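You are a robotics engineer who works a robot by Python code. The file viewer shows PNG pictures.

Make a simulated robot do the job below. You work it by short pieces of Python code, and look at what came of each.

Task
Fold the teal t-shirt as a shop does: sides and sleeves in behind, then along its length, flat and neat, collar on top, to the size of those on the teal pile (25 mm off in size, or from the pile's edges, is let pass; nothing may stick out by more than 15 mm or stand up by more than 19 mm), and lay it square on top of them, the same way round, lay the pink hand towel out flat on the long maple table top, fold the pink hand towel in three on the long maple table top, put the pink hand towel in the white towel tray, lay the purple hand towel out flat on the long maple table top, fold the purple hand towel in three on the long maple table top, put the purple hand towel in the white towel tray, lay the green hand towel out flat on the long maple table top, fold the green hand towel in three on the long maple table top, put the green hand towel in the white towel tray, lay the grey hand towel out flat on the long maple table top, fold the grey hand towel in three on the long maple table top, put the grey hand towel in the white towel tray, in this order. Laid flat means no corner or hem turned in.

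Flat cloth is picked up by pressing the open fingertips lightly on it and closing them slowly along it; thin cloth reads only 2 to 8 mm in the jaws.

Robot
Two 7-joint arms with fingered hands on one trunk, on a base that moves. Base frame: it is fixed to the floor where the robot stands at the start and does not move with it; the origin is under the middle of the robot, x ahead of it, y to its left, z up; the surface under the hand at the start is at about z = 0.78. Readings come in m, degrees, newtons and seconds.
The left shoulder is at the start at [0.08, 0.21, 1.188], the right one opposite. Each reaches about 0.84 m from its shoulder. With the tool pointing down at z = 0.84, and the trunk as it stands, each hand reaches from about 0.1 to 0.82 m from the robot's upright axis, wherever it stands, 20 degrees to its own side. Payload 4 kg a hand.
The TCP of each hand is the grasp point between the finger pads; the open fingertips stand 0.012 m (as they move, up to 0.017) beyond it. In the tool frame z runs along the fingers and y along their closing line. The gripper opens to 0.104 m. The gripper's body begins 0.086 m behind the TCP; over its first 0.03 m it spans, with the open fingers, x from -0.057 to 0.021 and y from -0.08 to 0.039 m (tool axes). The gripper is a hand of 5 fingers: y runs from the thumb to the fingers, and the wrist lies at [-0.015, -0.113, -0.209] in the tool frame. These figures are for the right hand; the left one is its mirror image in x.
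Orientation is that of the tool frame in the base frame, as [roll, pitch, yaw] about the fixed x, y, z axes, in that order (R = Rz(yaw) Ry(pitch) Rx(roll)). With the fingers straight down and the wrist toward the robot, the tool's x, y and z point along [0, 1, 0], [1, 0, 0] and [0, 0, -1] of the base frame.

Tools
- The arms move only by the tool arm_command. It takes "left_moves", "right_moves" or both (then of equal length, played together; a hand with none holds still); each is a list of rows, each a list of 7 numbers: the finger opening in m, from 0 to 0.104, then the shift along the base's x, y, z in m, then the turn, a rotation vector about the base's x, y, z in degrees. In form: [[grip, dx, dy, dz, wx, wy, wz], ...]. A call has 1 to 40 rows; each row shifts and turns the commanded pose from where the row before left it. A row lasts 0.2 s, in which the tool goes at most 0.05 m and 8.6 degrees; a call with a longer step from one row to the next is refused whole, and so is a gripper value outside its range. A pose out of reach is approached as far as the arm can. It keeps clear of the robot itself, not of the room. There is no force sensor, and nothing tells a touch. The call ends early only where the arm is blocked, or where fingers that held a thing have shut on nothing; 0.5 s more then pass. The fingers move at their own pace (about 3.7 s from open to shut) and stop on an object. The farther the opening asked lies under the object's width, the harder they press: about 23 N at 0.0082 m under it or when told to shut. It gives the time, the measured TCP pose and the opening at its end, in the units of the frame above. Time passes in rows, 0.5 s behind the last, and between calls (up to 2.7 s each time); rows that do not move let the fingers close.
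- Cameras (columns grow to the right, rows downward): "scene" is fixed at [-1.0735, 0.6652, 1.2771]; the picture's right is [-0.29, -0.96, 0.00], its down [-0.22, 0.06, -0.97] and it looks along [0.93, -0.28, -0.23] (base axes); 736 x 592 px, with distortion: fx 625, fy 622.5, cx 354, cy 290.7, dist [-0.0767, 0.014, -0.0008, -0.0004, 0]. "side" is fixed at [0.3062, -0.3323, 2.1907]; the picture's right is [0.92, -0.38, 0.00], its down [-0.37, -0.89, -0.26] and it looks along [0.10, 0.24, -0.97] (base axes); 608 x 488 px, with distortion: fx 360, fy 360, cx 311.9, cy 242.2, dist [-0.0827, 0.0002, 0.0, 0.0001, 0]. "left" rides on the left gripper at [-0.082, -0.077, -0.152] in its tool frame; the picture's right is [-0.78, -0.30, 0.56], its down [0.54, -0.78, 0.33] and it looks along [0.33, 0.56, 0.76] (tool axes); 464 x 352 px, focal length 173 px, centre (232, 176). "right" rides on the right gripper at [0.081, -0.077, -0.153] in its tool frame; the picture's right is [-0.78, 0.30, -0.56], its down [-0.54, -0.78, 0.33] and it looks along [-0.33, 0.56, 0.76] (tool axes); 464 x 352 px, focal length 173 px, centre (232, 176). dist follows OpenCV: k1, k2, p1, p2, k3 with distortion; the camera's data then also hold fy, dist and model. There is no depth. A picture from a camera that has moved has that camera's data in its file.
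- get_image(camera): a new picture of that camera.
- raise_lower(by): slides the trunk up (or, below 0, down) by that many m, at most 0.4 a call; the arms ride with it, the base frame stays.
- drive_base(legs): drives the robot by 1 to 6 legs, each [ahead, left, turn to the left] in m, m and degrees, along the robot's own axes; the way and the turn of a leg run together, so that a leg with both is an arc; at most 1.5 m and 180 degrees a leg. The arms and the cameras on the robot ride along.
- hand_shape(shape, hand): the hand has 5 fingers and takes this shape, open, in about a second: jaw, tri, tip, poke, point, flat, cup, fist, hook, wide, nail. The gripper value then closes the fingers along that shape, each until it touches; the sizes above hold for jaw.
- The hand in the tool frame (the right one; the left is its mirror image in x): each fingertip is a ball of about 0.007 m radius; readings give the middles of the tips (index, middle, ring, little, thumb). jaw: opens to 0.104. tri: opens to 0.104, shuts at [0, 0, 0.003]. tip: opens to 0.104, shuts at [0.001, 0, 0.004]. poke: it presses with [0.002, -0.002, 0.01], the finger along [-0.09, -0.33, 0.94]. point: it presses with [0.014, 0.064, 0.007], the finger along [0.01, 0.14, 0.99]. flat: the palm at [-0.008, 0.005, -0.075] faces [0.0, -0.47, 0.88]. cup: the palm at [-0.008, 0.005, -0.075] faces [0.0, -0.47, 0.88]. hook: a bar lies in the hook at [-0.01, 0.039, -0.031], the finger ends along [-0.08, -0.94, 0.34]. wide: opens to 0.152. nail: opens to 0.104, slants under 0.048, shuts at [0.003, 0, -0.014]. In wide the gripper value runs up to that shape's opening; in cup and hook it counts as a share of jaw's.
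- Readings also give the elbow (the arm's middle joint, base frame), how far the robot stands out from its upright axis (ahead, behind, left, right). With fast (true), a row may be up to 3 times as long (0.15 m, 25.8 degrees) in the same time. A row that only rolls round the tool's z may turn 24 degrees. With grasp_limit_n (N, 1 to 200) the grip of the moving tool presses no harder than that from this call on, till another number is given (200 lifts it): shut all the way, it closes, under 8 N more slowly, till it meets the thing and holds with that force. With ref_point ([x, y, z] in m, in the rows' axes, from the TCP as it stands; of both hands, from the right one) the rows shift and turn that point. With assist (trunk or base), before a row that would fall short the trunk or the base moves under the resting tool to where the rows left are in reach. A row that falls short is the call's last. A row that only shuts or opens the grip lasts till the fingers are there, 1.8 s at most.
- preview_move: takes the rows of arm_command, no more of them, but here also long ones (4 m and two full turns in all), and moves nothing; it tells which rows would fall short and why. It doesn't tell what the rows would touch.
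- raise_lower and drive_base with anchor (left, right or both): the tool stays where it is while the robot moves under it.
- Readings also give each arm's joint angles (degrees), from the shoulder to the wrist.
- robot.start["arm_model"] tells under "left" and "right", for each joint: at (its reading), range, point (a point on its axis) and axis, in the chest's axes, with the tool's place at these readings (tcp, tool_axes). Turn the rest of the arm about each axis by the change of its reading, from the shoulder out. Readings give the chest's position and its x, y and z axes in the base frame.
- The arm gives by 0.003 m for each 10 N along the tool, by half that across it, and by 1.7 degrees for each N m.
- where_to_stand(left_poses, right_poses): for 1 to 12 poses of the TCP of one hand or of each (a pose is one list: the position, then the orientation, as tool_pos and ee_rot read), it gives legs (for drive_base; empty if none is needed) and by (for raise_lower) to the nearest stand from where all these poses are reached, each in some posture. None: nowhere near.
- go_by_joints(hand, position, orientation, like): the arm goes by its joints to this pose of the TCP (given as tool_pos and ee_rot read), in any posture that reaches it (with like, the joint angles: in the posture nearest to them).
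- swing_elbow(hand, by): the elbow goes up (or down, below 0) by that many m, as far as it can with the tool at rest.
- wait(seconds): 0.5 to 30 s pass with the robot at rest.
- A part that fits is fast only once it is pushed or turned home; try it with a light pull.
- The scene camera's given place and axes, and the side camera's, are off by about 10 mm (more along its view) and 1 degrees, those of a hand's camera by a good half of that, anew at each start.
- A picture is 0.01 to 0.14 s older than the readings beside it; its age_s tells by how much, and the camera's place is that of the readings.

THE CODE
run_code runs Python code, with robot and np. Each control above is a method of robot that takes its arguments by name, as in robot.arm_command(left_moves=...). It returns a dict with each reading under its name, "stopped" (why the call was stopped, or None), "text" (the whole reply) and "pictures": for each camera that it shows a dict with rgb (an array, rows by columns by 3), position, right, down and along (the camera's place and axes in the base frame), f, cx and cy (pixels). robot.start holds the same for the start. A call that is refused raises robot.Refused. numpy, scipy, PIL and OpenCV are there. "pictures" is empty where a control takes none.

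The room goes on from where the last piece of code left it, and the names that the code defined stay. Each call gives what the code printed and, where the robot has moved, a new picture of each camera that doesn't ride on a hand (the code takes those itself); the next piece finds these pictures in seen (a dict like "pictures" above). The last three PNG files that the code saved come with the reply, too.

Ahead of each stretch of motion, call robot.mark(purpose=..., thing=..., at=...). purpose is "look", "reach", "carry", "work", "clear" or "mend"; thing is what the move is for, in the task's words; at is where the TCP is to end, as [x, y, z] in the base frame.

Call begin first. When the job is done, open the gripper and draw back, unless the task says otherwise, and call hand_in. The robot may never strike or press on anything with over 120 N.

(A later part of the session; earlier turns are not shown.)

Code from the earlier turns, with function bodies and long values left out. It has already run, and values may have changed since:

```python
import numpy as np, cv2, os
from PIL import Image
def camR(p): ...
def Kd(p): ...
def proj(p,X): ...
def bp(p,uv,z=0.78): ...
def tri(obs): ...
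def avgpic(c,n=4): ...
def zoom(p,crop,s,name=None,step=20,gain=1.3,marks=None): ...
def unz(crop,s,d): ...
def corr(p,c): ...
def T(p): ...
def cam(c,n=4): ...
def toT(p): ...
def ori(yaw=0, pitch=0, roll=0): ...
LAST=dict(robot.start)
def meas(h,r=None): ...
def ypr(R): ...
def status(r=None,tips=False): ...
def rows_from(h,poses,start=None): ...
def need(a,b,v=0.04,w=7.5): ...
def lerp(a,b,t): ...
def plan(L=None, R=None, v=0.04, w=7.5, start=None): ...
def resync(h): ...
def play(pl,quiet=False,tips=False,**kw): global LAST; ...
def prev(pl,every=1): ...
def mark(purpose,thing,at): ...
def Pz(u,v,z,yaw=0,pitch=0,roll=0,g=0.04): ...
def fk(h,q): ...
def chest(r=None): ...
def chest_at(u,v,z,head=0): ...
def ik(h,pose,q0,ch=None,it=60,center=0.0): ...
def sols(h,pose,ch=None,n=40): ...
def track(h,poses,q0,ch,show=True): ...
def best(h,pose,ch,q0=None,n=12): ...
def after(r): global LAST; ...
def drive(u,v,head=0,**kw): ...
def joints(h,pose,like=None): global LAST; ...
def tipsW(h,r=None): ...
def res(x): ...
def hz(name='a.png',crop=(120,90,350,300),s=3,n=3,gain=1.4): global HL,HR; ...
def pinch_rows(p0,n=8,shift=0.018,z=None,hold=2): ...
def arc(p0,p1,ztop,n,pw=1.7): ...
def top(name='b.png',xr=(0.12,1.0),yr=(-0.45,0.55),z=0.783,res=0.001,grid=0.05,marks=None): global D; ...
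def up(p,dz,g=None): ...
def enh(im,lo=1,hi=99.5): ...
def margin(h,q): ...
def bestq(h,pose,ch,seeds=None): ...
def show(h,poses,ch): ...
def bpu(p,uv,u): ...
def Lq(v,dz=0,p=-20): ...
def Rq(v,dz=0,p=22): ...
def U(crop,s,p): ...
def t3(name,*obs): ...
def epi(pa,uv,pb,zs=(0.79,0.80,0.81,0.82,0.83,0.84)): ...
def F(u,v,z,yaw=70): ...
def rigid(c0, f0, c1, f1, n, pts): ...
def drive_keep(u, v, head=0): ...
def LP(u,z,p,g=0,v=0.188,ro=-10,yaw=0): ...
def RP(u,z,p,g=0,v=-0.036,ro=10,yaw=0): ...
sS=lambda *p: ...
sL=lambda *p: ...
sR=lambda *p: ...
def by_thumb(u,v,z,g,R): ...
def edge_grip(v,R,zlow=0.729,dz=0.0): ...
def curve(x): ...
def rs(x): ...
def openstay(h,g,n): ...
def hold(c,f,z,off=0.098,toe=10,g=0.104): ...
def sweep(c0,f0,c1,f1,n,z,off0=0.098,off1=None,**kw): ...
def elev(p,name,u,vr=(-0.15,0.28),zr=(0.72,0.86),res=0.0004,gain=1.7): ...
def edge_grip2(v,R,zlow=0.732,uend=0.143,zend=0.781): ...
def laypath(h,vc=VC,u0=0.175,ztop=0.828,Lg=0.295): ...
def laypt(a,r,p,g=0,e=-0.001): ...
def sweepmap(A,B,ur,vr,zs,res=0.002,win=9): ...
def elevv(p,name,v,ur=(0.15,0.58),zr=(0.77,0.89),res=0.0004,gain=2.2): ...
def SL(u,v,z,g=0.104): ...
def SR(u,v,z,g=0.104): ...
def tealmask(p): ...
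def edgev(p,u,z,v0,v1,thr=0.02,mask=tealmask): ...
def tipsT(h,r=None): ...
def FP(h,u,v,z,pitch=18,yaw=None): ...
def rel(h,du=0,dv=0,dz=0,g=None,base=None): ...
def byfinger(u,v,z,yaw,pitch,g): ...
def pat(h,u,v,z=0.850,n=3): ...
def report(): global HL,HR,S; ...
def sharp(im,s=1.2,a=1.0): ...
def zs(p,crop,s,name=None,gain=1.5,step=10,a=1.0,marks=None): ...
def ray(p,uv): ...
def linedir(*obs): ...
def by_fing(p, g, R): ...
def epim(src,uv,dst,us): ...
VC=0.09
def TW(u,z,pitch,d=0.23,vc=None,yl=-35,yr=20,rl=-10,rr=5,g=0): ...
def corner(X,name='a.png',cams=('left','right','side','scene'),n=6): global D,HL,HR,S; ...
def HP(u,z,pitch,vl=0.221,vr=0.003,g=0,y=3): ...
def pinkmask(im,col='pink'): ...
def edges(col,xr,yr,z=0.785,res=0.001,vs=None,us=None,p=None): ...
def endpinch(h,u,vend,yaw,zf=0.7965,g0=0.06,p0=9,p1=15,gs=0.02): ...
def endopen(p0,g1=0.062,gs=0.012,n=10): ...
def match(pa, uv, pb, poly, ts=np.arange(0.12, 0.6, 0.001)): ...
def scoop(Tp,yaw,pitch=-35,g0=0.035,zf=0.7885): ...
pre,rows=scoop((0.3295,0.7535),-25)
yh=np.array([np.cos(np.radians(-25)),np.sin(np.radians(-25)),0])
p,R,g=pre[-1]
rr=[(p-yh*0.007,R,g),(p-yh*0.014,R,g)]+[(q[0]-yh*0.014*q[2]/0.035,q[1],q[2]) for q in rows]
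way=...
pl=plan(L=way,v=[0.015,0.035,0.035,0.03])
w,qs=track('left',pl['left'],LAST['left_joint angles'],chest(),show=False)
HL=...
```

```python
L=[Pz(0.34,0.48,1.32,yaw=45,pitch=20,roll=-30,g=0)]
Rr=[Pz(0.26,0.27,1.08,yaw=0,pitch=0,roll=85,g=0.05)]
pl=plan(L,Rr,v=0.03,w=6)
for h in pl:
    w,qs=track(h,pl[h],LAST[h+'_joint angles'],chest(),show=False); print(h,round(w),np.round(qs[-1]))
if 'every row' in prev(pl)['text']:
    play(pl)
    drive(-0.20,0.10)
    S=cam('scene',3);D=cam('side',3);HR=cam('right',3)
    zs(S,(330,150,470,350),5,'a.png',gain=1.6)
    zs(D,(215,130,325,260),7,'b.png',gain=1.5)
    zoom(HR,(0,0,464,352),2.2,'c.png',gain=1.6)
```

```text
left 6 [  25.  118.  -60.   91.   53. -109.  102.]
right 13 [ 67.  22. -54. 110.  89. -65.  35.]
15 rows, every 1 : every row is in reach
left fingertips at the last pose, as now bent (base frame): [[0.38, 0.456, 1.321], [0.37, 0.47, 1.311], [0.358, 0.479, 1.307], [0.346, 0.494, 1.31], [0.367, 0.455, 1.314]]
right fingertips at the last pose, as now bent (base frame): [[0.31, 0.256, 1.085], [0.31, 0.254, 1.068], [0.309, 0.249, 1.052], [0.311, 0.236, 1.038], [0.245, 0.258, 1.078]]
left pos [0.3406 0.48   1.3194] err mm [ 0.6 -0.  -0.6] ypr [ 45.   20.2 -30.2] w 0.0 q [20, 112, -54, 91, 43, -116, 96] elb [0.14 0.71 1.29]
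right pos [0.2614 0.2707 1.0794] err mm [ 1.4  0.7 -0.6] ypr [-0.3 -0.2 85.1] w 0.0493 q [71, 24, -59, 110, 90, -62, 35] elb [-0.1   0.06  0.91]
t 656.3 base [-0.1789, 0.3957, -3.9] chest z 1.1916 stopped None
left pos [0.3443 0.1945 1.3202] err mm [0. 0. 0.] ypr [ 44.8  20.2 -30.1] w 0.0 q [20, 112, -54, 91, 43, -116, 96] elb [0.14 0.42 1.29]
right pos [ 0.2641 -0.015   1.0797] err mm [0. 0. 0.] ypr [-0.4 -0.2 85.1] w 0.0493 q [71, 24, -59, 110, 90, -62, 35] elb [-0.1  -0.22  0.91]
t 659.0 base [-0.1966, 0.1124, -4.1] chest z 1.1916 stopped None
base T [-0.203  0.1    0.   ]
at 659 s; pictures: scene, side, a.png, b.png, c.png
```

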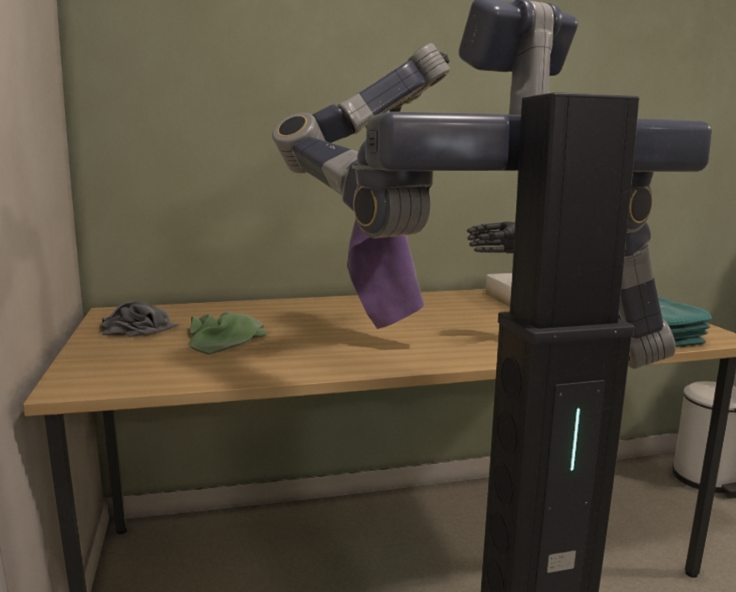

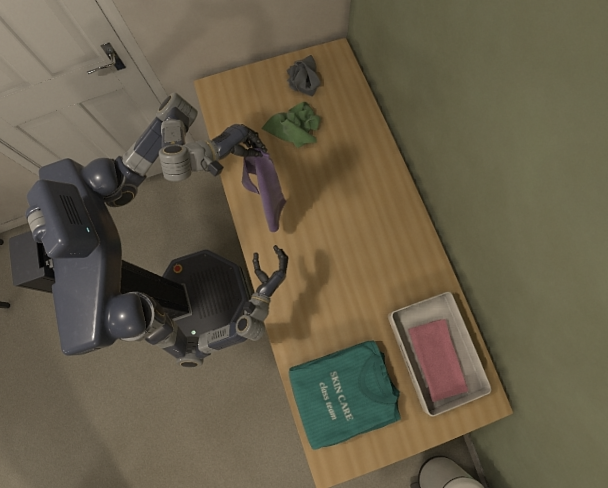

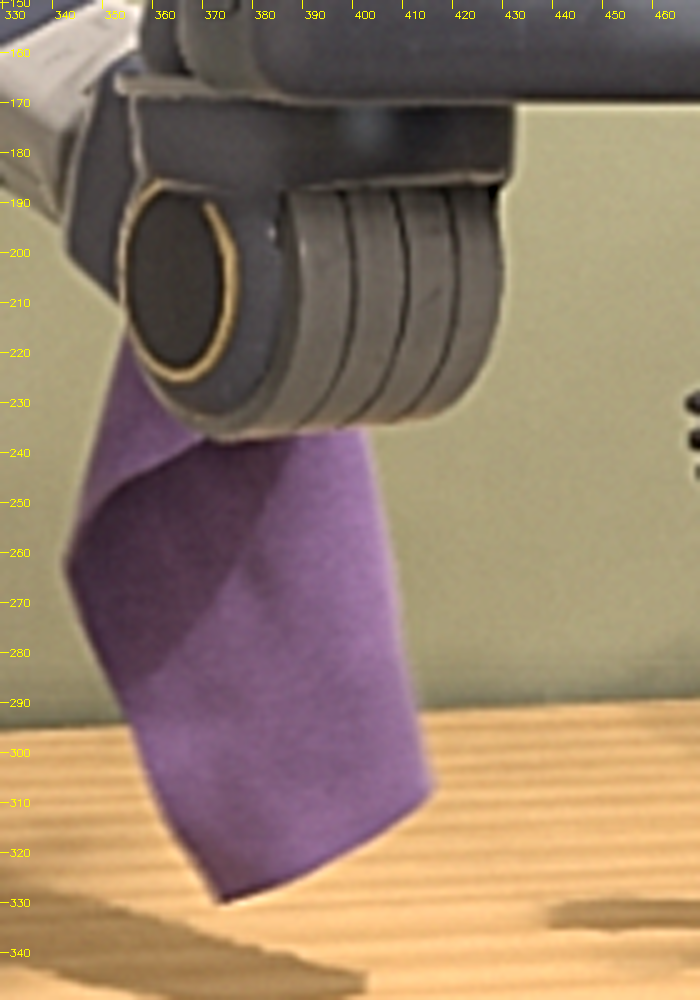

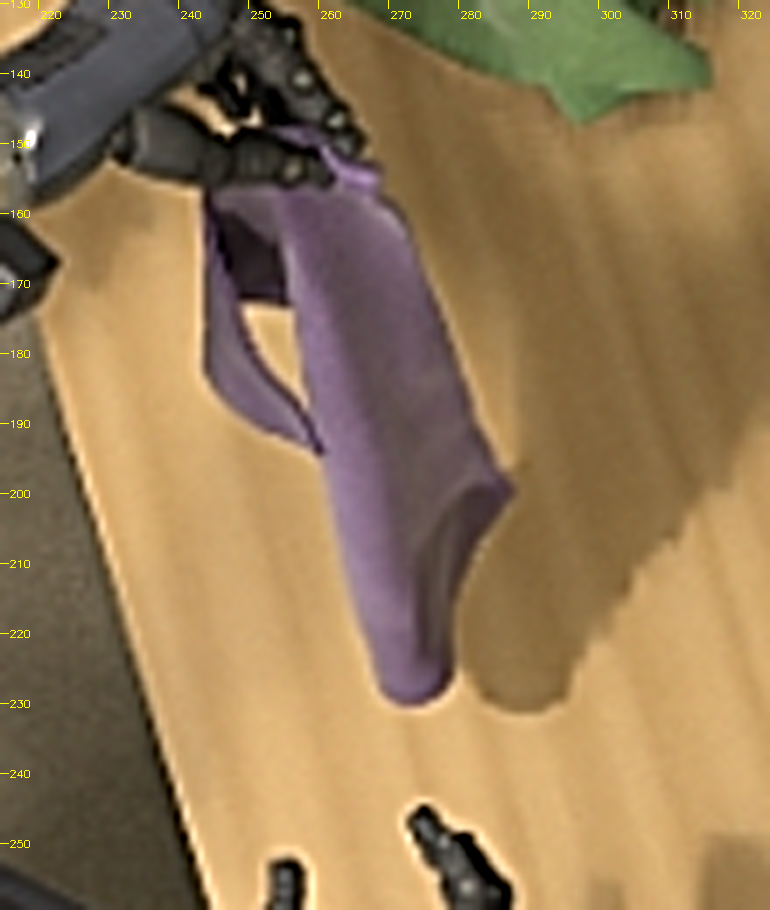

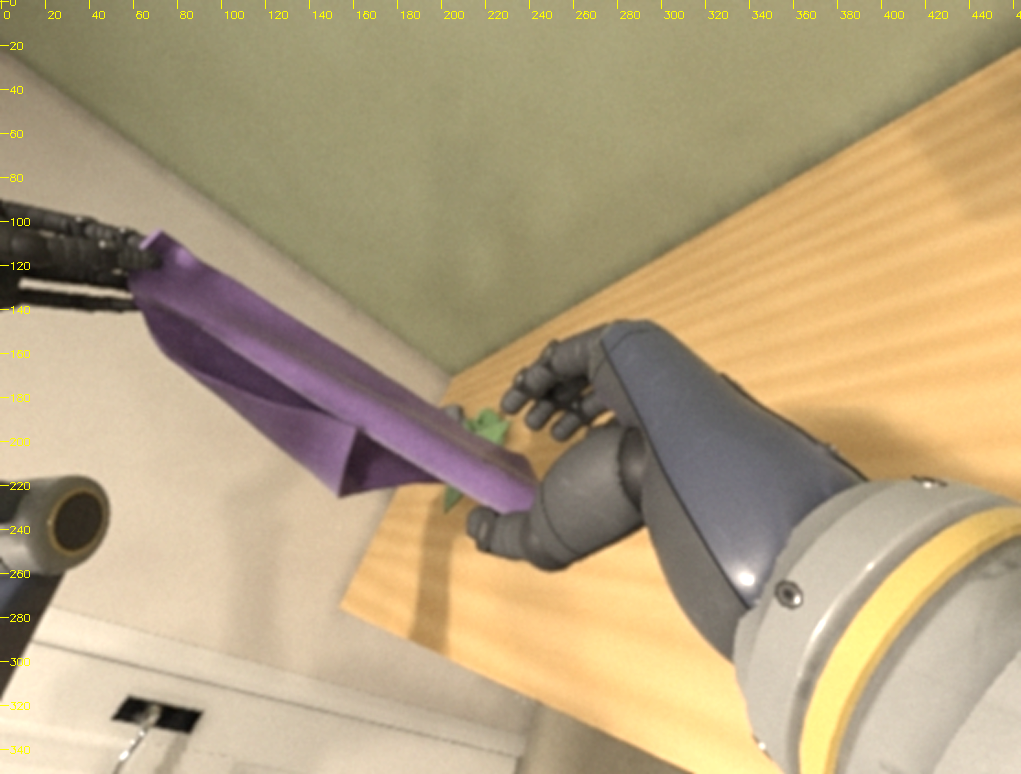

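```python
S=cam('scene',5);D=cam('side',5);HR=cam('right',5)
zs(D,(230,150,290,215),14,'b.png',gain=1.7)
zs(HR,(110,160,220,240),9,'a.png',gain=1.9)
A=t3('A',(HR,(164,194)),(D,(260,194)))
print(np.round(proj(toT(S),A),1))
```

```text
A [0.304 0.167 1.113] [[0.4, -0.4], [-0.3, -0.0]]
[[399.7 217.7]]
at 662 s; pictures: b.png, a.png
```

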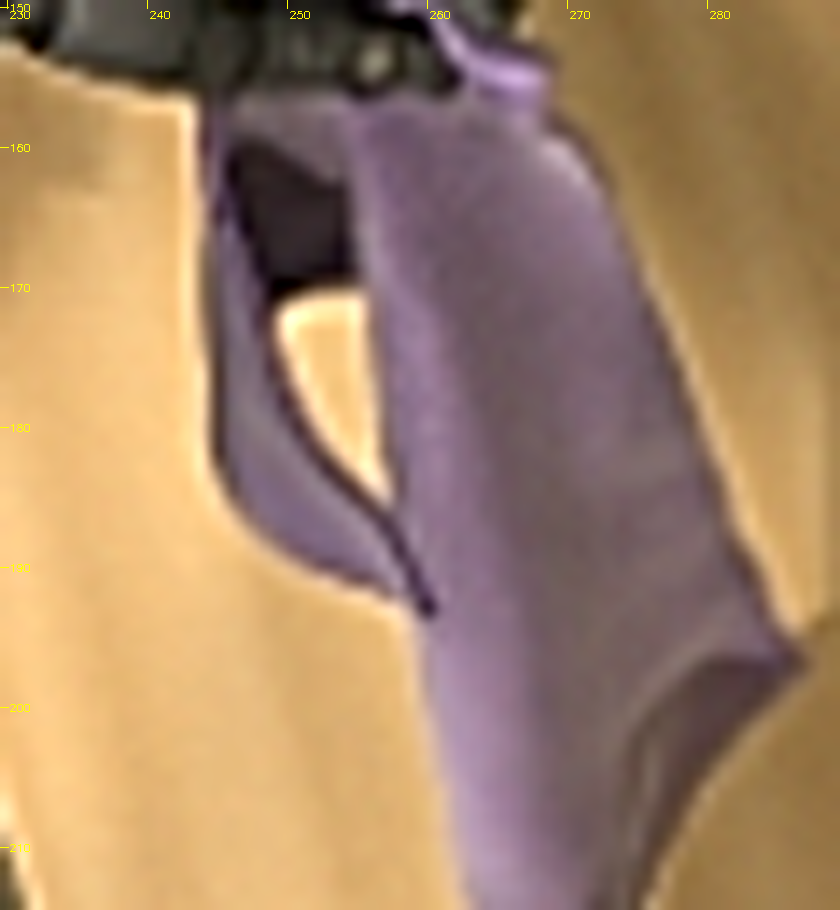

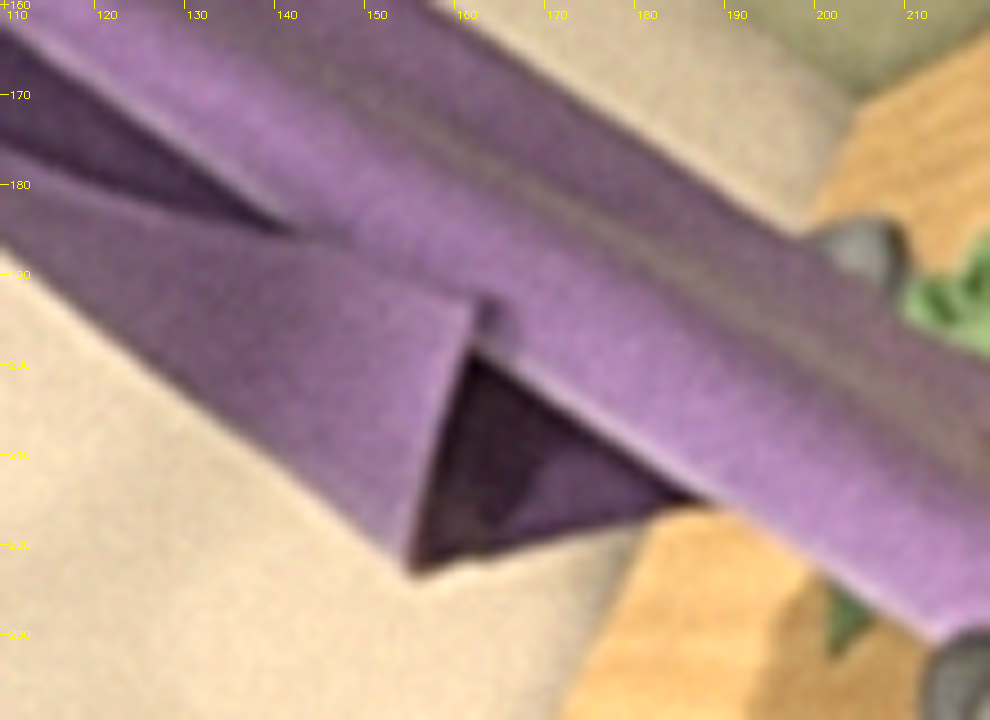

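```python
A=t3('A',(HR,(163,193)),(D,(260.3,193)))
lowD=[(260,193),(256,191.5),(251,189.5),(247,186.5),(244.7,182),(244.5,175)]
for uv in[(161,199),(159,206),(157,214),(155.5,222)]:
    X,e=match(HR,uv,D,lowD); print('long',np.round(X,3),e,round(np.linalg.norm(X-A),3),np.round(proj(toT(S),X)[0],1))
shD=[(260.3,193),(257.5,187.5),(252,182),(249.5,176),(247.5,168)]
for uv in[(153,189),(143,185.5),(128,183)]:
    X,e=match(HR,uv,D,shD); print('short',np.round(X,3),e,round(np.linalg.norm(X-A),3))
mD=[(256,170),(257.5,185),(259.5,200),(262,215),(267,227)]
for uv in[(162,198),(175,207),(190,216),(210,228)]:
    X,e=match(HR,uv,D,mD); print('main',np.round(X,3),e)
```

```text
A [0.306 0.169 1.116] [[0.5, -0.5], [-0.4, -0.0]]
long [0.296 0.179 1.112] 0.1 0.015 [395.7 219. ]
long [0.286 0.19  1.106] 0.11 0.031 [392.1 222.1]
long [0.275 0.208 1.098] 0.08 0.053 [385.7 226.4]
long [0.266 0.238 1.086] 0.63 0.085 [374.1 232.4]
short [0.305 0.178 1.134] 0.05 0.021
short [0.302 0.18  1.152] 0.09 0.038
short [0.294 0.186 1.175] 0.02 0.063
main [0.306 0.201 1.107] 0.04
main [0.303 0.201 1.074] 0.06
main [0.297 0.186 1.04 ] 0.09
main [0.291 0.171 0.992] 0.02
at 662 s; pictures: none, as the robot has not moved
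```

```python
mark('reach','purple hand towel',(0.29,0.188,1.122))
RR=ori(25,0,113)
way=[by_fing((0.288,0.11,1.055),0.042,ori(20,0,105)),by_fing((0.292,0.17,1.065),0.042,RR),by_fing((0.299,0.197,1.085),0.042,RR),by_fing((0.301,0.197,1.122),0.042,RR)]
pl=plan(R=way,v=[0.03,0.02,0.014,0.012])
if 'every row' in prev(pl)['text']:
    play(pl)
    HR=cam('right',4);D=cam('side',4)
    zs(HR,(160,130,290,260),7,'a.png',gain=1.8)
    zs(D,(230,150,290,225),12,'b.png',gain=1.7)
```

```text
14 rows, every 1 : every row is in reach
right fingertips at the last pose, as now bent (base frame): [[0.317, 0.177, 1.128], [0.315, 0.183, 1.112], [0.314, 0.186, 1.095], [0.318, 0.182, 1.077], [0.256, 0.155, 1.121]]
left pos [0.3444 0.1956 1.32  ] err mm [ 0.1  1.1 -0.2] ypr [ 44.8  20.2 -30.2] w 0.0 q [20, 112, -54, 92, 43, -116, 96] elb [0.14 0.42 1.29]
right pos [0.2772 0.1827 1.1212] err mm [0.  0.8 0.8] ypr [2.510e+01 1.000e-01 1.131e+02] w 0.042 q [25, 33, -54, 85, 129, -43, 16] elb [ 0.01 -0.19  0.94]
t 665.5 base [-0.1966, 0.1124, -4.1] chest z 1.1916 stopped None
at 666 s; pictures: scene, side, a.png, b.png
```

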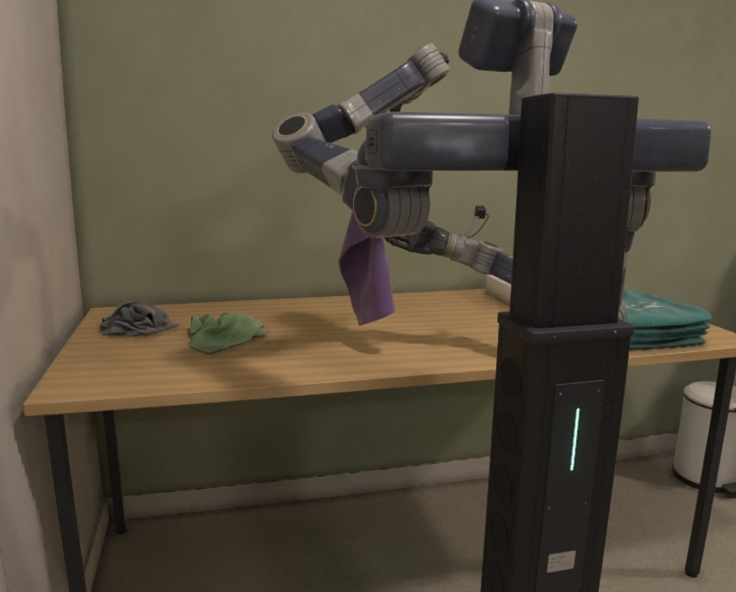

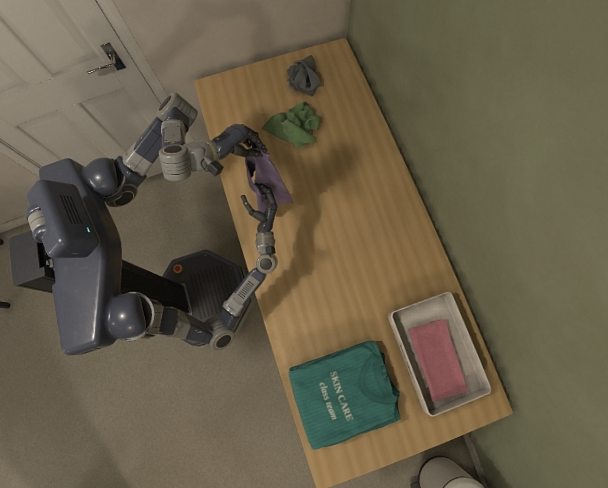

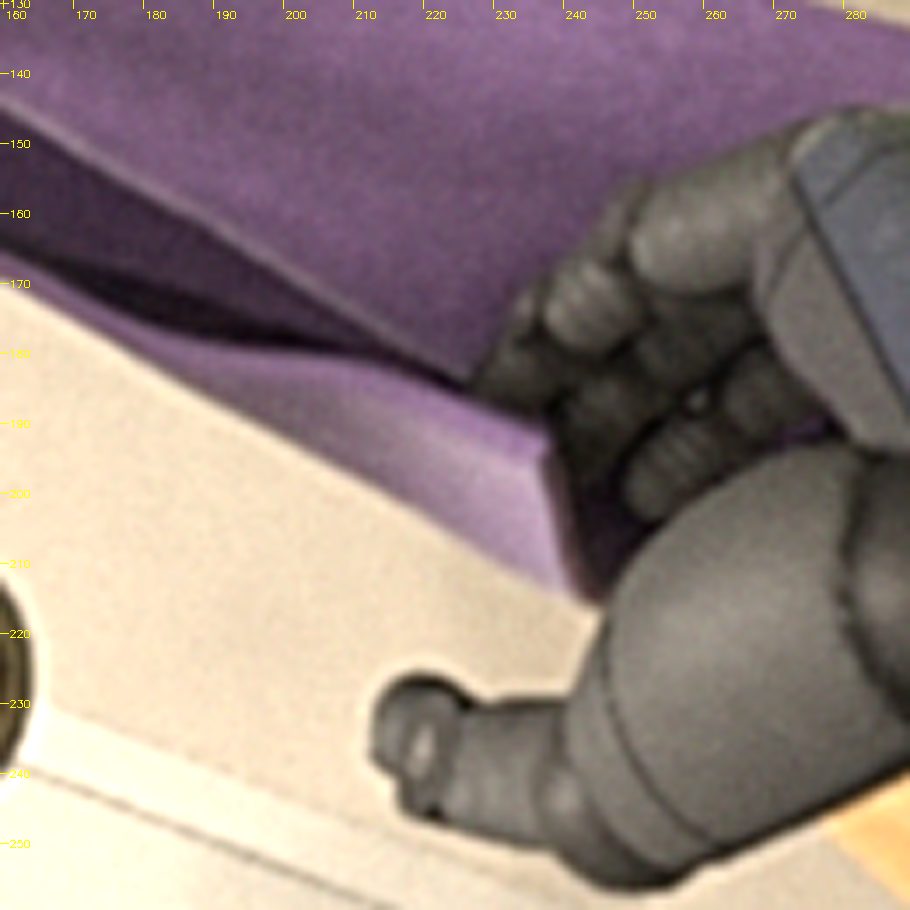

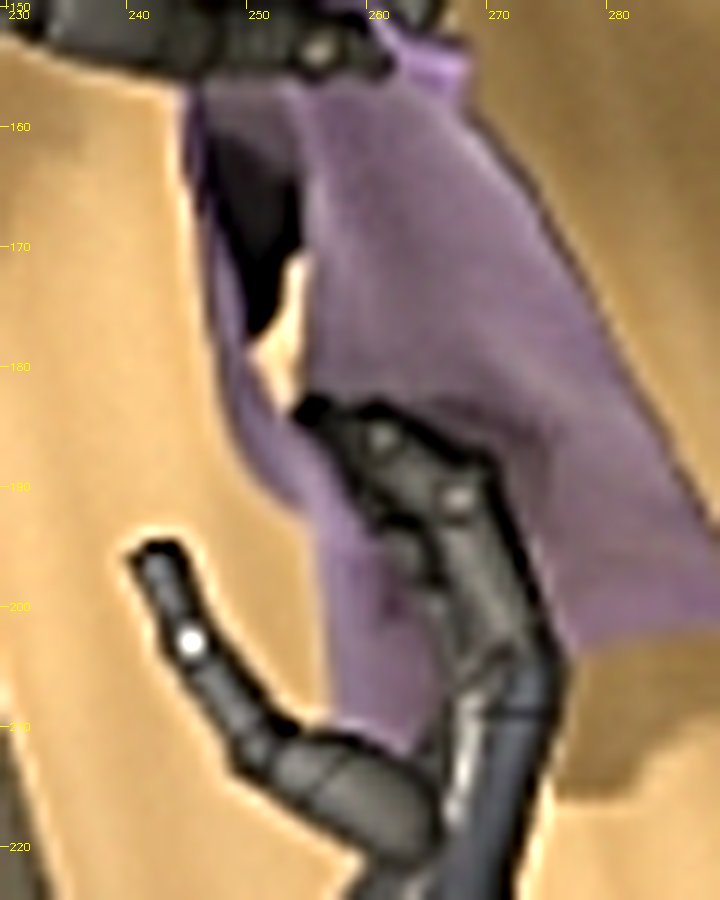

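```python
f0=np.array([0.301,0.197,1.122]); f1=np.array([0.293,0.197,1.125])
pl={'right':[by_fing(f0+(f1-f0)*(i+1)/9,max(0,0.042-0.005*(i+1)),RR) for i in range(9)]}
pl['right']+=[pl['right'][-1]]*3
play(pl)
HR=cam('right',4)
zs(HR,(160,130,290,260),7,'a.png',gain=1.8)
def TW2(u,z,pitch,d,yl,rl,yr=20,rr=25,pl_=None,vc=None):
    vc=VC if vc is None else vc
    return Pz(u,vc+d/2,z,yaw=yl,pitch=pitch if pl_ is None else pl_,roll=rl,g=0),Pz(u,vc-d/2,z,yaw=yr,pitch=pitch,roll=rr,g=0)
VC=0.10
mid=(Pz(0.37,0.21,1.28,yaw=45,pitch=25,roll=-20,g=0),Pz(0.29,0.07,1.16,yaw=20,pitch=10,roll=85,g=0))
for yl,rl in[(45,0),(55,0),(45,-15),(35,0)]:
    W=[mid,TW2(0.48,1.23,40,0.23,yl,rl),TW2(0.62,1.19,52,0.23,yl-10,rl),TW2(0.44,1.015,30,0.23,yl,rl),TW2(0.26,0.837,12,0.23,yl+5,rl),TW2(0.23,0.818,8,0.23,yl+5,rl)]
    pl=plan([w[0] for w in W],[w[1] for w in W],v=0.04,w=8)
    print(yl,rl,[(round(track(h,pl[h],LAST[h+'_joint angles'],chest(),show=False)[0])) for h in pl]); prev(pl)
```

```text
left pos [0.3444 0.1955 1.3201] err mm [ 0.1  1.  -0.1] ypr [ 44.8  20.2 -30.2] w 0.0 q [20, 112, -54, 92, 43, -116, 96] elb [0.14 0.42 1.29]
right pos [0.288  0.1915 1.1231] err mm [-0.2  0.8 -0.3] ypr [2.510e+01 1.000e-01 1.131e+02] w 0.0 q [22, 35, -53, 82, 130, -42, 15] elb [ 0.02 -0.19  0.94]
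t 671.6 base [-0.1966, 0.1124, -4.1] chest z 1.1916 stopped None
45 0 [5, 22]
32 rows, every 1 : every row is in reach
left fingertips at the last pose, as now bent (base frame): [[0.251, 0.201, 0.814], [0.235, 0.214, 0.814], [0.222, 0.22, 0.818], [0.211, 0.23, 0.83], [0.237, 0.198, 0.813]]
right fingertips at the last pose, as now bent (base frame): [[0.231, -0.021, 0.817], [0.234, -0.037, 0.809], [0.236, -0.054, 0.807], [0.243, -0.071, 0.811], [0.219, -0.03, 0.813]]
55 0 [-18, 22]
32 rows, every 1 : left hand would fall short: row 17 (row 17: joint 4 at its end (1 is at the shoulder); short by 0.025 m and 2.0 degrees; another posture of the arm reaches the last pose; with assist the robot looks for a place from which the rows are in reach)
left fingertips at the last pose, as now bent (base frame): [[0.251, 0.203, 0.814], [0.233, 0.212, 0.814], [0.219, 0.216, 0.818], [0.206, 0.225, 0.83], [0.238, 0.197, 0.813]]
right fingertips at the last pose, as now bent (base frame): [[0.231, -0.021, 0.817], [0.234, -0.037, 0.809], [0.236, -0.054, 0.807], [0.243, -0.071, 0.811], [0.219, -0.03, 0.813]]
45 -15 [5, 22]
32 rows, every 1 : every row is in reach
left fingertips at the last pose, as now bent (base frame): [[0.252, 0.2, 0.816], [0.237, 0.213, 0.81], [0.223, 0.22, 0.811], [0.211, 0.233, 0.819], [0.238, 0.197, 0.813]]
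right fingertips at the last pose, as now bent (base frame): [[0.231, -0.021, 0.817], [0.234, -0.037, 0.809], [0.236, -0.054, 0.807], [0.243, -0.071, 0.811], [0.219, -0.03, 0.813]]
35 0 [5, 22]
32 rows, every 1 : every row is in reach
left fingertips at the last pose, as now bent (base frame): [[0.251, 0.2, 0.814], [0.238, 0.215, 0.814], [0.226, 0.223, 0.818], [0.217, 0.235, 0.83], [0.237, 0.199, 0.813]]
right fingertips at the last pose, as now bent (base frame): [[0.231, -0.021, 0.817], [0.234, -0.037, 0.809], [0.236, -0.054, 0.807], [0.243, -0.071, 0.811], [0.219, -0.03, 0.813]]
at 672 s; pictures: scene, side, a.png
```

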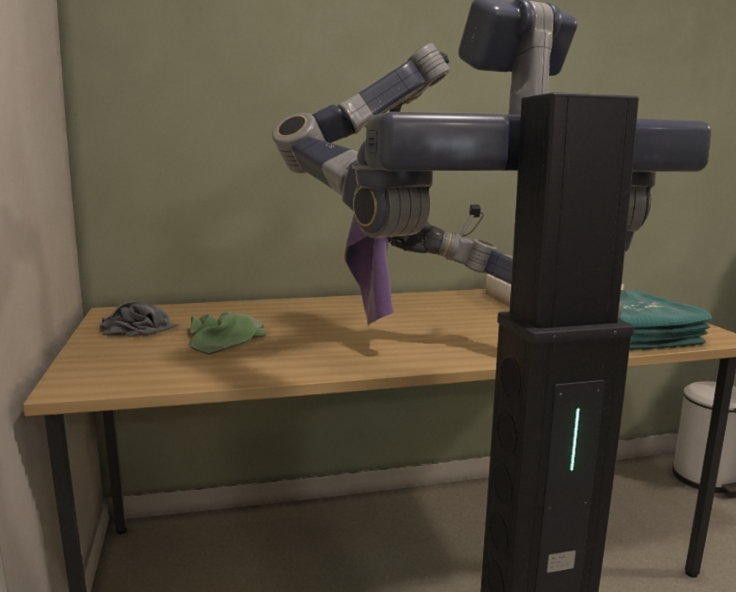

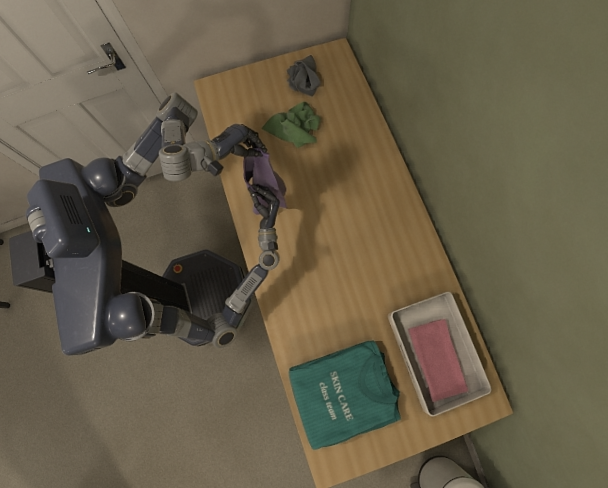

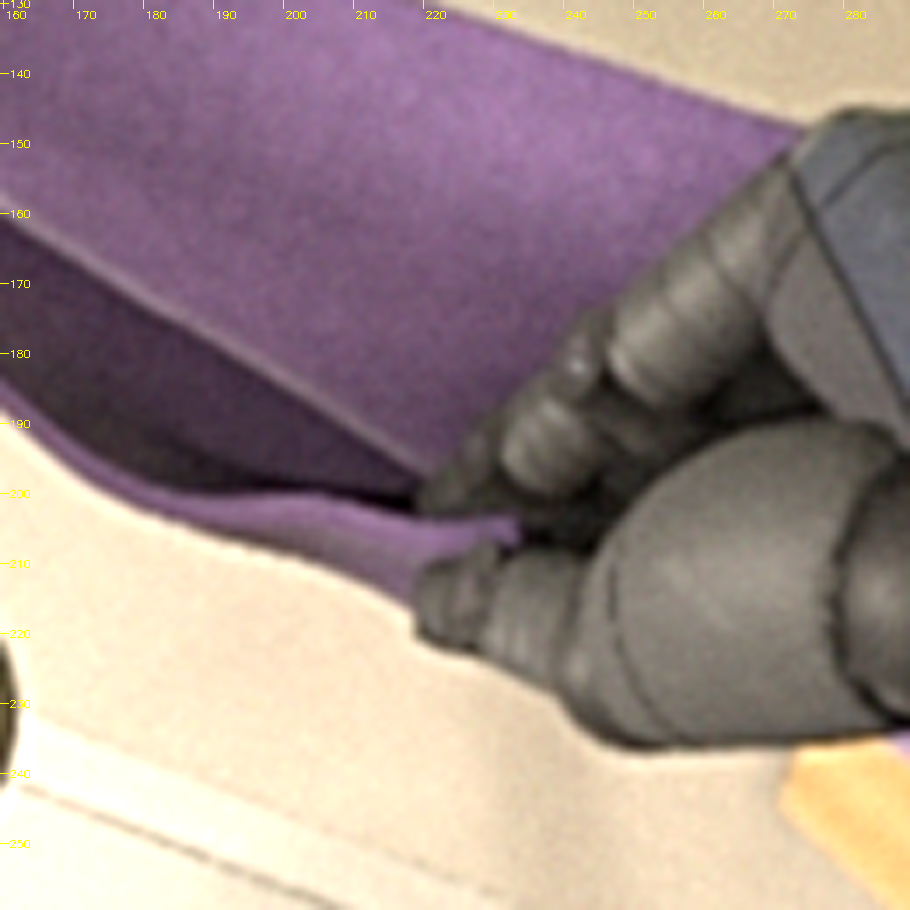

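```python
mark('work','purple hand towel',(0.48,0.20,1.23))
W=[mid,TW2(0.48,1.23,40,0.205,45,0,yr=25,rr=30)]
pl=plan([w[0] for w in W],[w[1] for w in W],v=0.025,w=7)
print([round(float(np.linalg.norm(a[0]-b[0])),3) for a,b in zip(pl['left'],pl['right'])])
if 'every row' in prev(pl)['text']:
    play(pl)
    HL=cam('left',3);HR=cam('right',3);D=cam('side',3);S=cam('scene',3)
    Image.fromarray(np.hstack([zoom(HL,(0,0,464,352),1.5,step=50,gain=1.6),zoom(HR,(0,0,464,352),1.5,step=50,gain=1.6)])).save('a.png')
    zs(S,(320,130,520,350),4,'b.png',gain=1.5)
    zs(D,(260,120,370,240),8,'c.png',gain=1.6)
```

```text
[0.195, 0.189, 0.187, 0.188, 0.193, 0.201, 0.195, 0.191, 0.188, 0.187, 0.187, 0.19, 0.193, 0.198, 0.205]
15 rows, every 1 : every row is in reach
left fingertips at the last pose, as now bent (base frame): [[0.501, 0.173, 1.23], [0.486, 0.187, 1.229], [0.472, 0.193, 1.23], [0.458, 0.2, 1.24], [0.488, 0.172, 1.223]]
right fingertips at the last pose, as now bent (base frame): [[0.48, -0.024, 1.233], [0.49, -0.037, 1.224], [0.495, -0.052, 1.219], [0.503, -0.07, 1.223], [0.474, -0.032, 1.222]]
left pos [0.4791 0.2025 1.2297] err mm [-0.9 -0.  -0.3] ypr [44.9 40.3  0. ] w 0.0 q [-1, 106, -90, 56, 24, -105, 84] elb [0.17 0.32 1.27]
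right pos [ 0.4794 -0.0027  1.2305] err mm [-0.6 -0.2  0.5] ypr [25.2 40.1 30.2] w 0.0 q [34, 80, -48, 65, 101, -50, -12] elb [ 0.11 -0.29  1.12]
t 675.7 base [-0.1966, 0.1124, -4.1] chest z 1.1909 stopped None
at 676 s; pictures: scene, side, a.png, b.png, c.png
```

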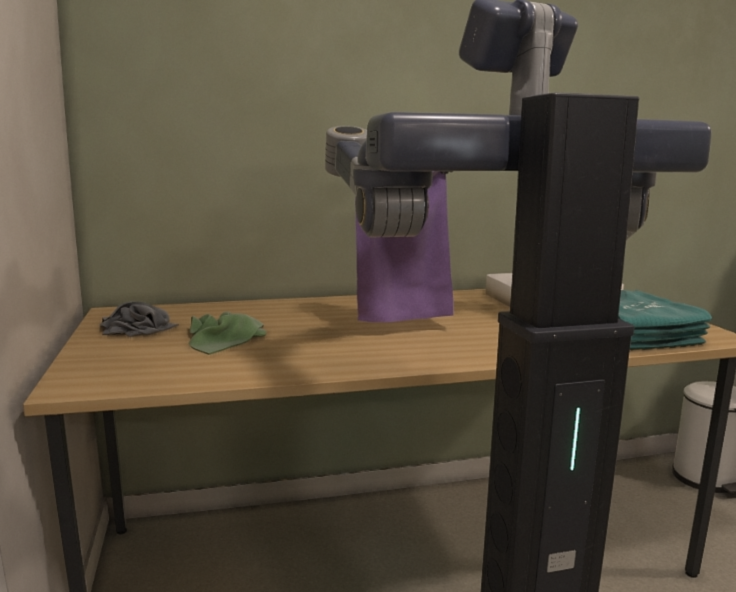

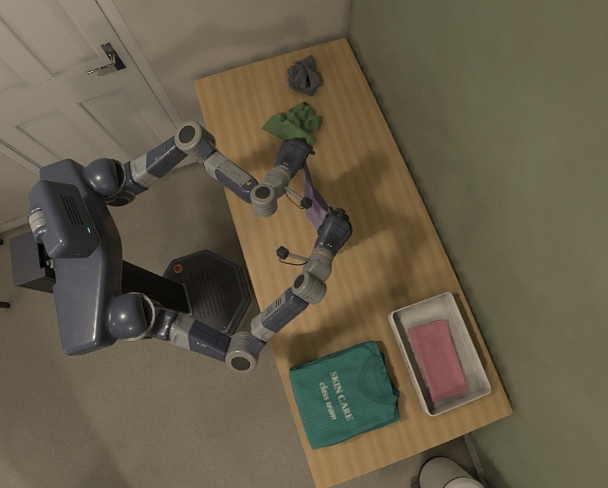

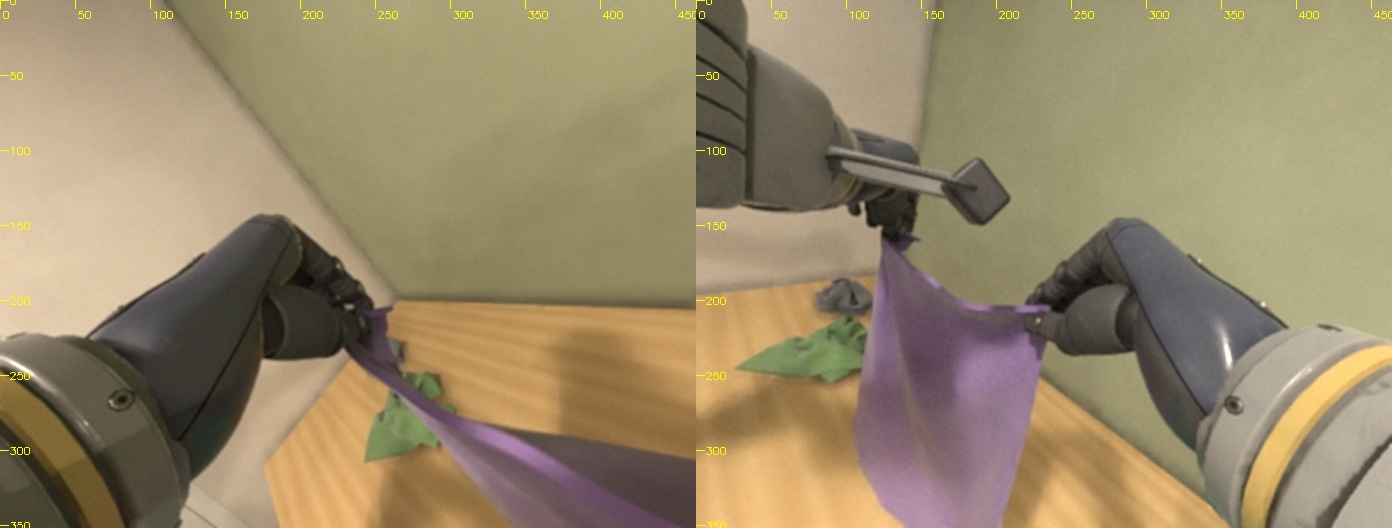

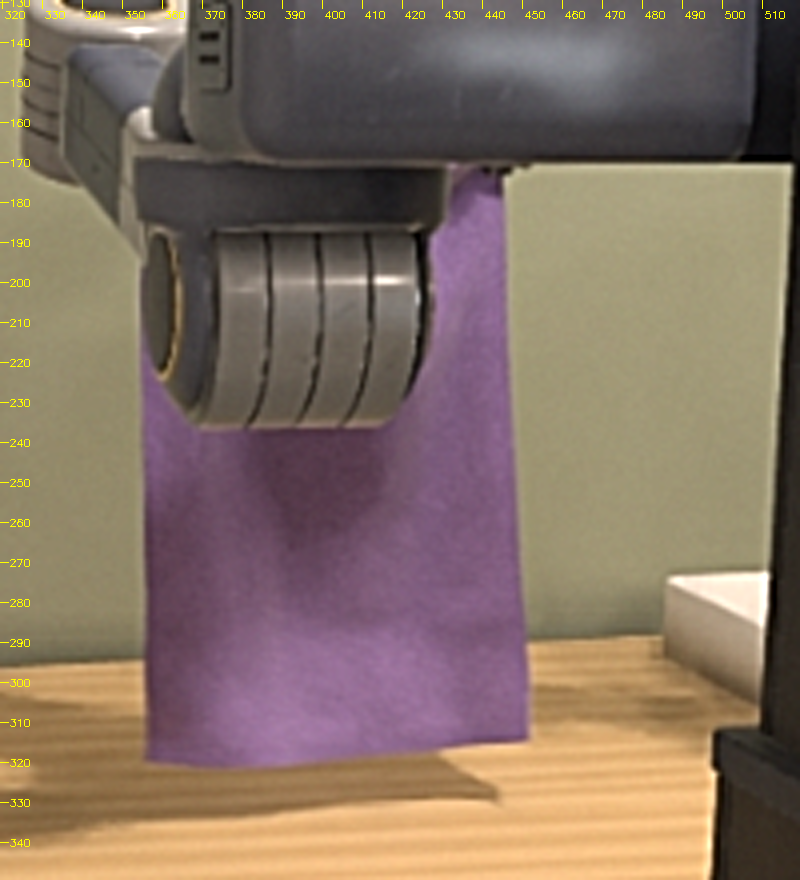

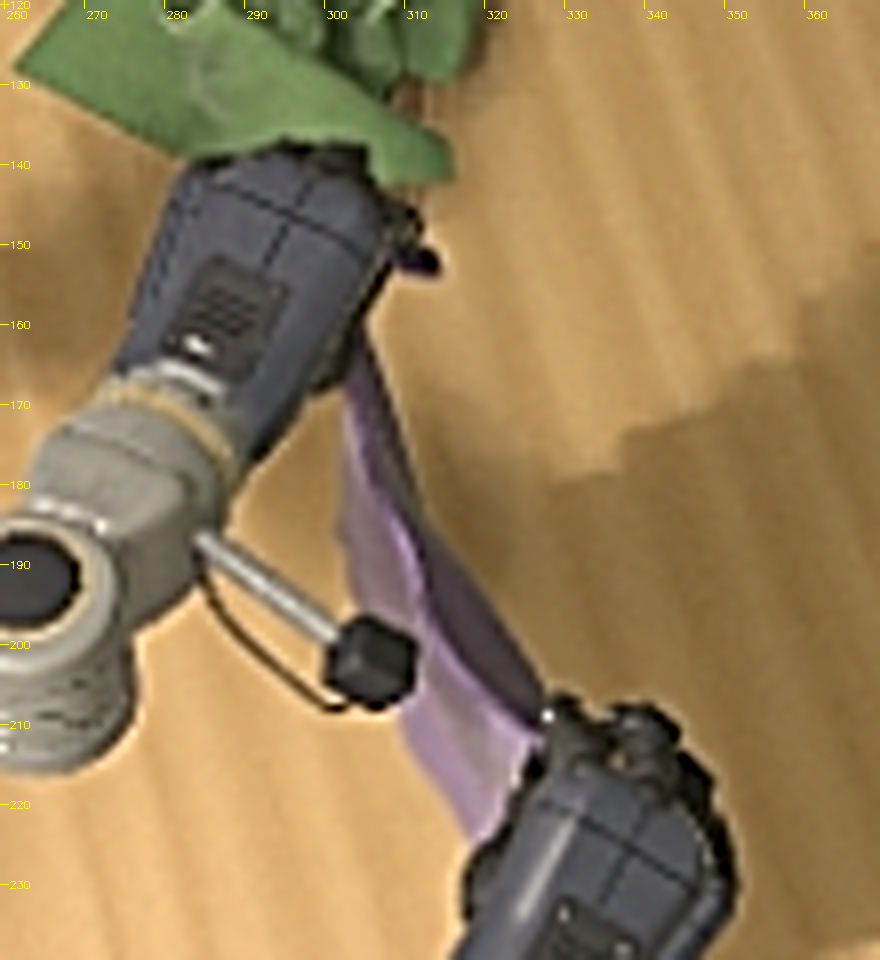

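```python
print(bpu(S,(356,319.5),0.49),bpu(S,(451,314.5),0.49))
mark('work','purple hand towel',(0.225,0.21,0.82))
drive(-0.125,0.10)
VC=0.10
k=dict(yr=20,rr=25)
W=[TW2(0.685,1.215,52,0.215,33,0,**k),TW2(0.63,1.165,47,0.218,36,0,**k),TW2(0.48,1.025,30,0.22,45,0,**k),TW2(0.345,0.905,16,0.222,50,0,**k),TW2(0.265,0.842,10,0.225,52,0,**k),TW2(0.222,0.822,8,0.225,52,0,**k)]
pl=plan([w[0] for w in W],[w[1] for w in W],v=[0.022,0.025,0.03,0.03,0.022,0.015],w=7)
print([(round(track(h,pl[h],LAST[h+'_joint angles'],chest(),show=False)[0])) for h in pl])
if 'every row' in prev(pl)['text']:
    play(pl,tips=True)
    hz('a.png',crop=(100,40,400,320),s=2.3,gain=1.7)
    top('b.png',(0.1,0.75),(-0.2,0.4),0.785,0.0008,0.05)
```

```text
[[0.49       0.22798784 0.81661459]] [[ 0.49       -0.0462759   0.81471644]]
left pos [0.5574 0.2026 1.2296] err mm [0. 0. 0.] ypr [44.8 40.3  0. ] w 0.0 q [-1, 106, -90, 56, 24, -105, 84] elb [0.25 0.32 1.27]
right pos [ 0.5576 -0.0024  1.2301] err mm [0. 0. 0.] ypr [25.  40.1 30.3] w 0.0 q [34, 80, -48, 65, 101, -50, -12] elb [ 0.19 -0.29  1.12]
t 677.7 base [-0.1171, 0.1107, -4.1] chest z 1.1909 stopped None
base T [-0.124  0.103  0.   ]
[2, 27]
32 rows, every 1 : every row is in reach
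left fingertips at the last pose, as now bent (base frame): [[0.244, 0.201, 0.819], [0.228, 0.212, 0.818], [0.214, 0.218, 0.823], [0.203, 0.228, 0.835], [0.232, 0.197, 0.818]]
right fingertips at the last pose, as now bent (base frame): [[0.223, -0.017, 0.821], [0.227, -0.033, 0.813], [0.228, -0.05, 0.811], [0.235, -0.067, 0.816], [0.212, -0.025, 0.818]]
left pos [0.222  0.2135 0.8228] err mm [-0.   1.   0.8] ypr [52.2  7.8  0. ] w 0.0 q [7, 76, -122, 110, 52, -110, 166] elb [0.25 0.36 1.13]
   tips [[-0.0061, 0.006, 0.0059], [0.0137, 0.0039, 0.0046], [0.0282, -0.0005, -0.0001], [0.0431, 0.0022, -0.012], [0.0003, -0.0049, 0.0037]] low z [0.8108 0.8118 0.8158 0.828  0.8115]
right pos [ 0.2208 -0.0118  0.8227] err mm [-1.2  0.7  0.7] ypr [19.9  7.9 25.1] w 0.0 q [102, 50, -131, 120, 50, -33, 15] elb [-0.11 -0.34  1.01]
   tips [[0.0063, 0.005, 0.0055], [-0.012, 0.0024, 0.0036], [-0.0285, -0.001, -0.0002], [-0.0428, 0.0019, -0.012], [0.0006, -0.0079, 0.0039]] low z [0.8141 0.8078 0.8038 0.8088 0.8114]
t 685.2 base [-0.1172, 0.1107, -4.1] chest z 1.1909 stopped None
at 685 s; pictures: scene, side, a.png, b.png
```

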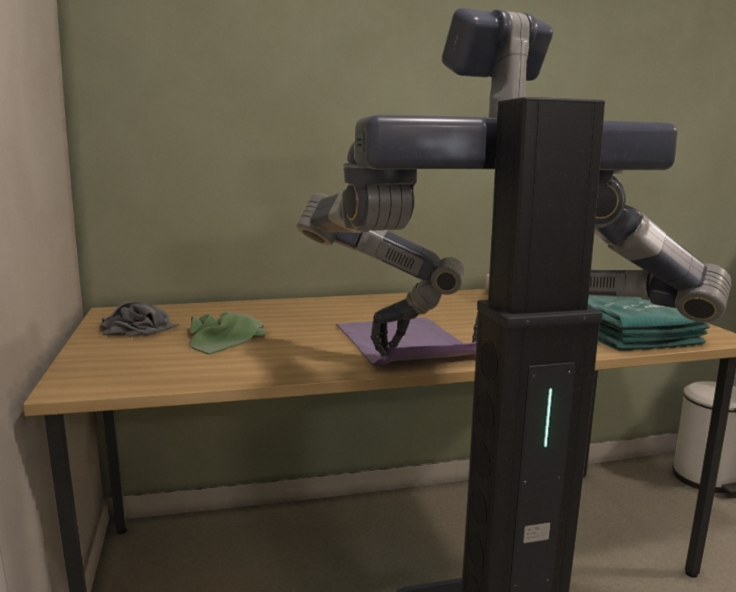

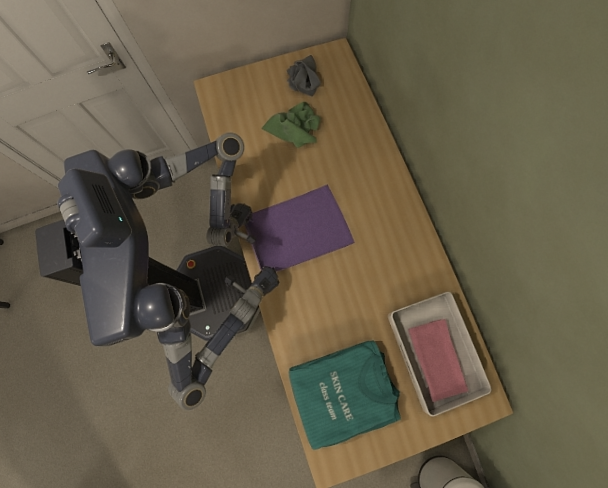

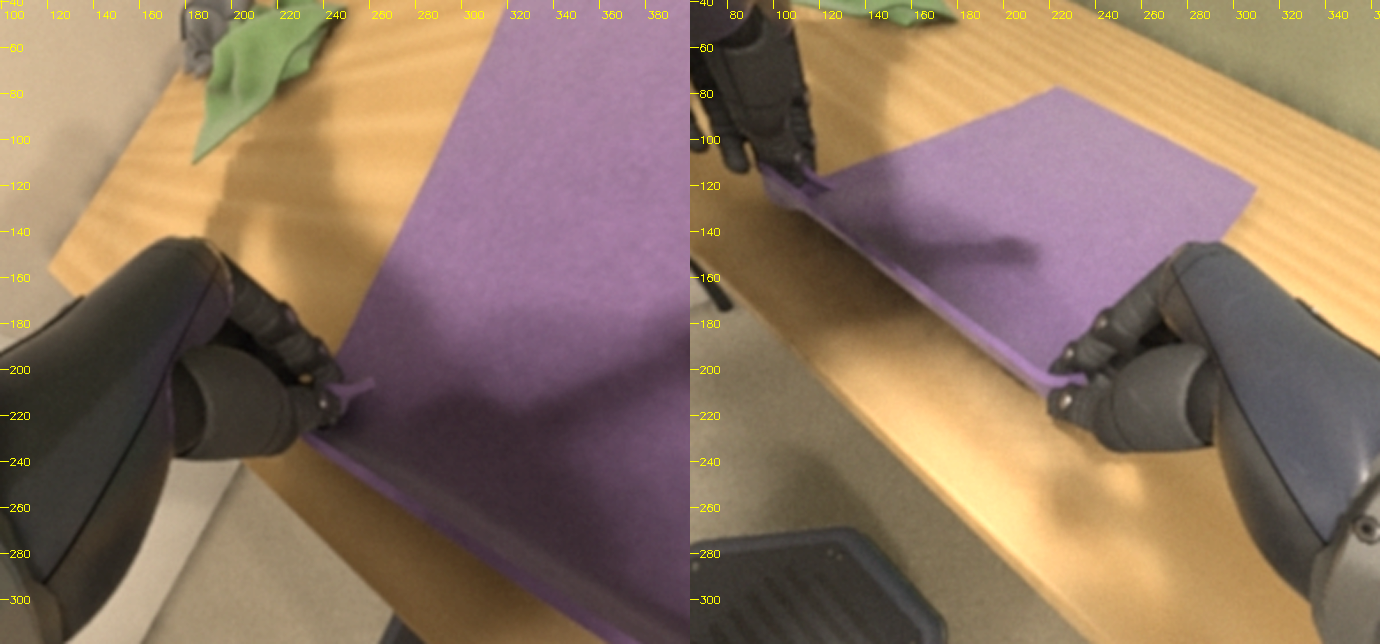

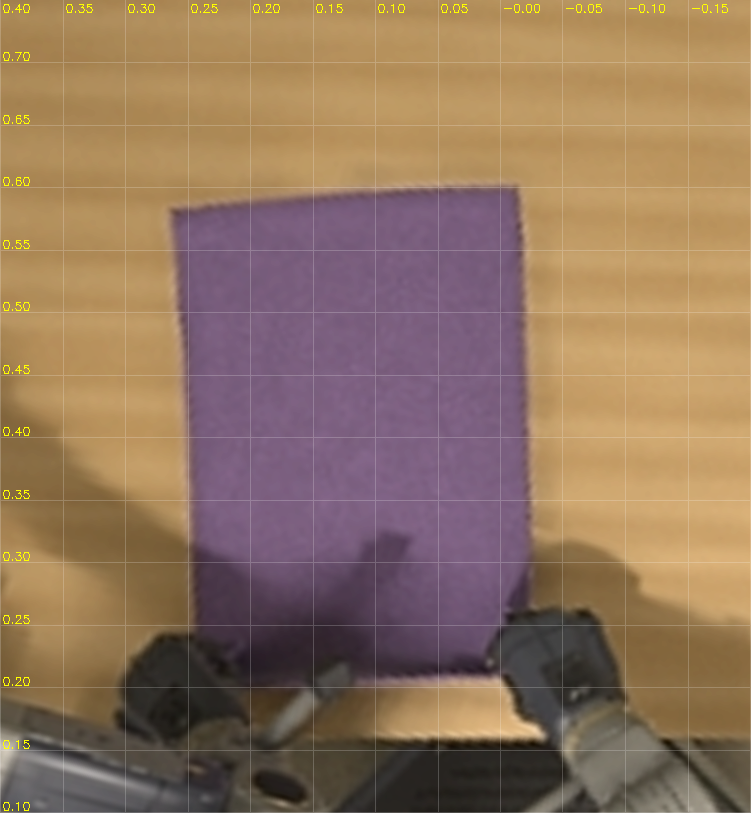

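```python
status()
```

```text
left pos [0.222  0.2135 0.8228] err mm [-0.   1.   0.8] ypr [52.2  7.8  0. ] w 0.0 q [7, 76, -122, 110, 52, -110, 166] elb [0.25 0.36 1.13]
right pos [ 0.2208 -0.0118  0.8227] err mm [-1.2  0.7  0.7] ypr [19.9  7.9 25.1] w 0.0 q [102, 50, -131, 120, 50, -33, 15] elb [-0.11 -0.34  1.01]
t 685.2 base [-0.1172, 0.1107, -4.1] chest z 1.1909 stopped None
at 685 s; pictures: none, as the robot has not moved
```

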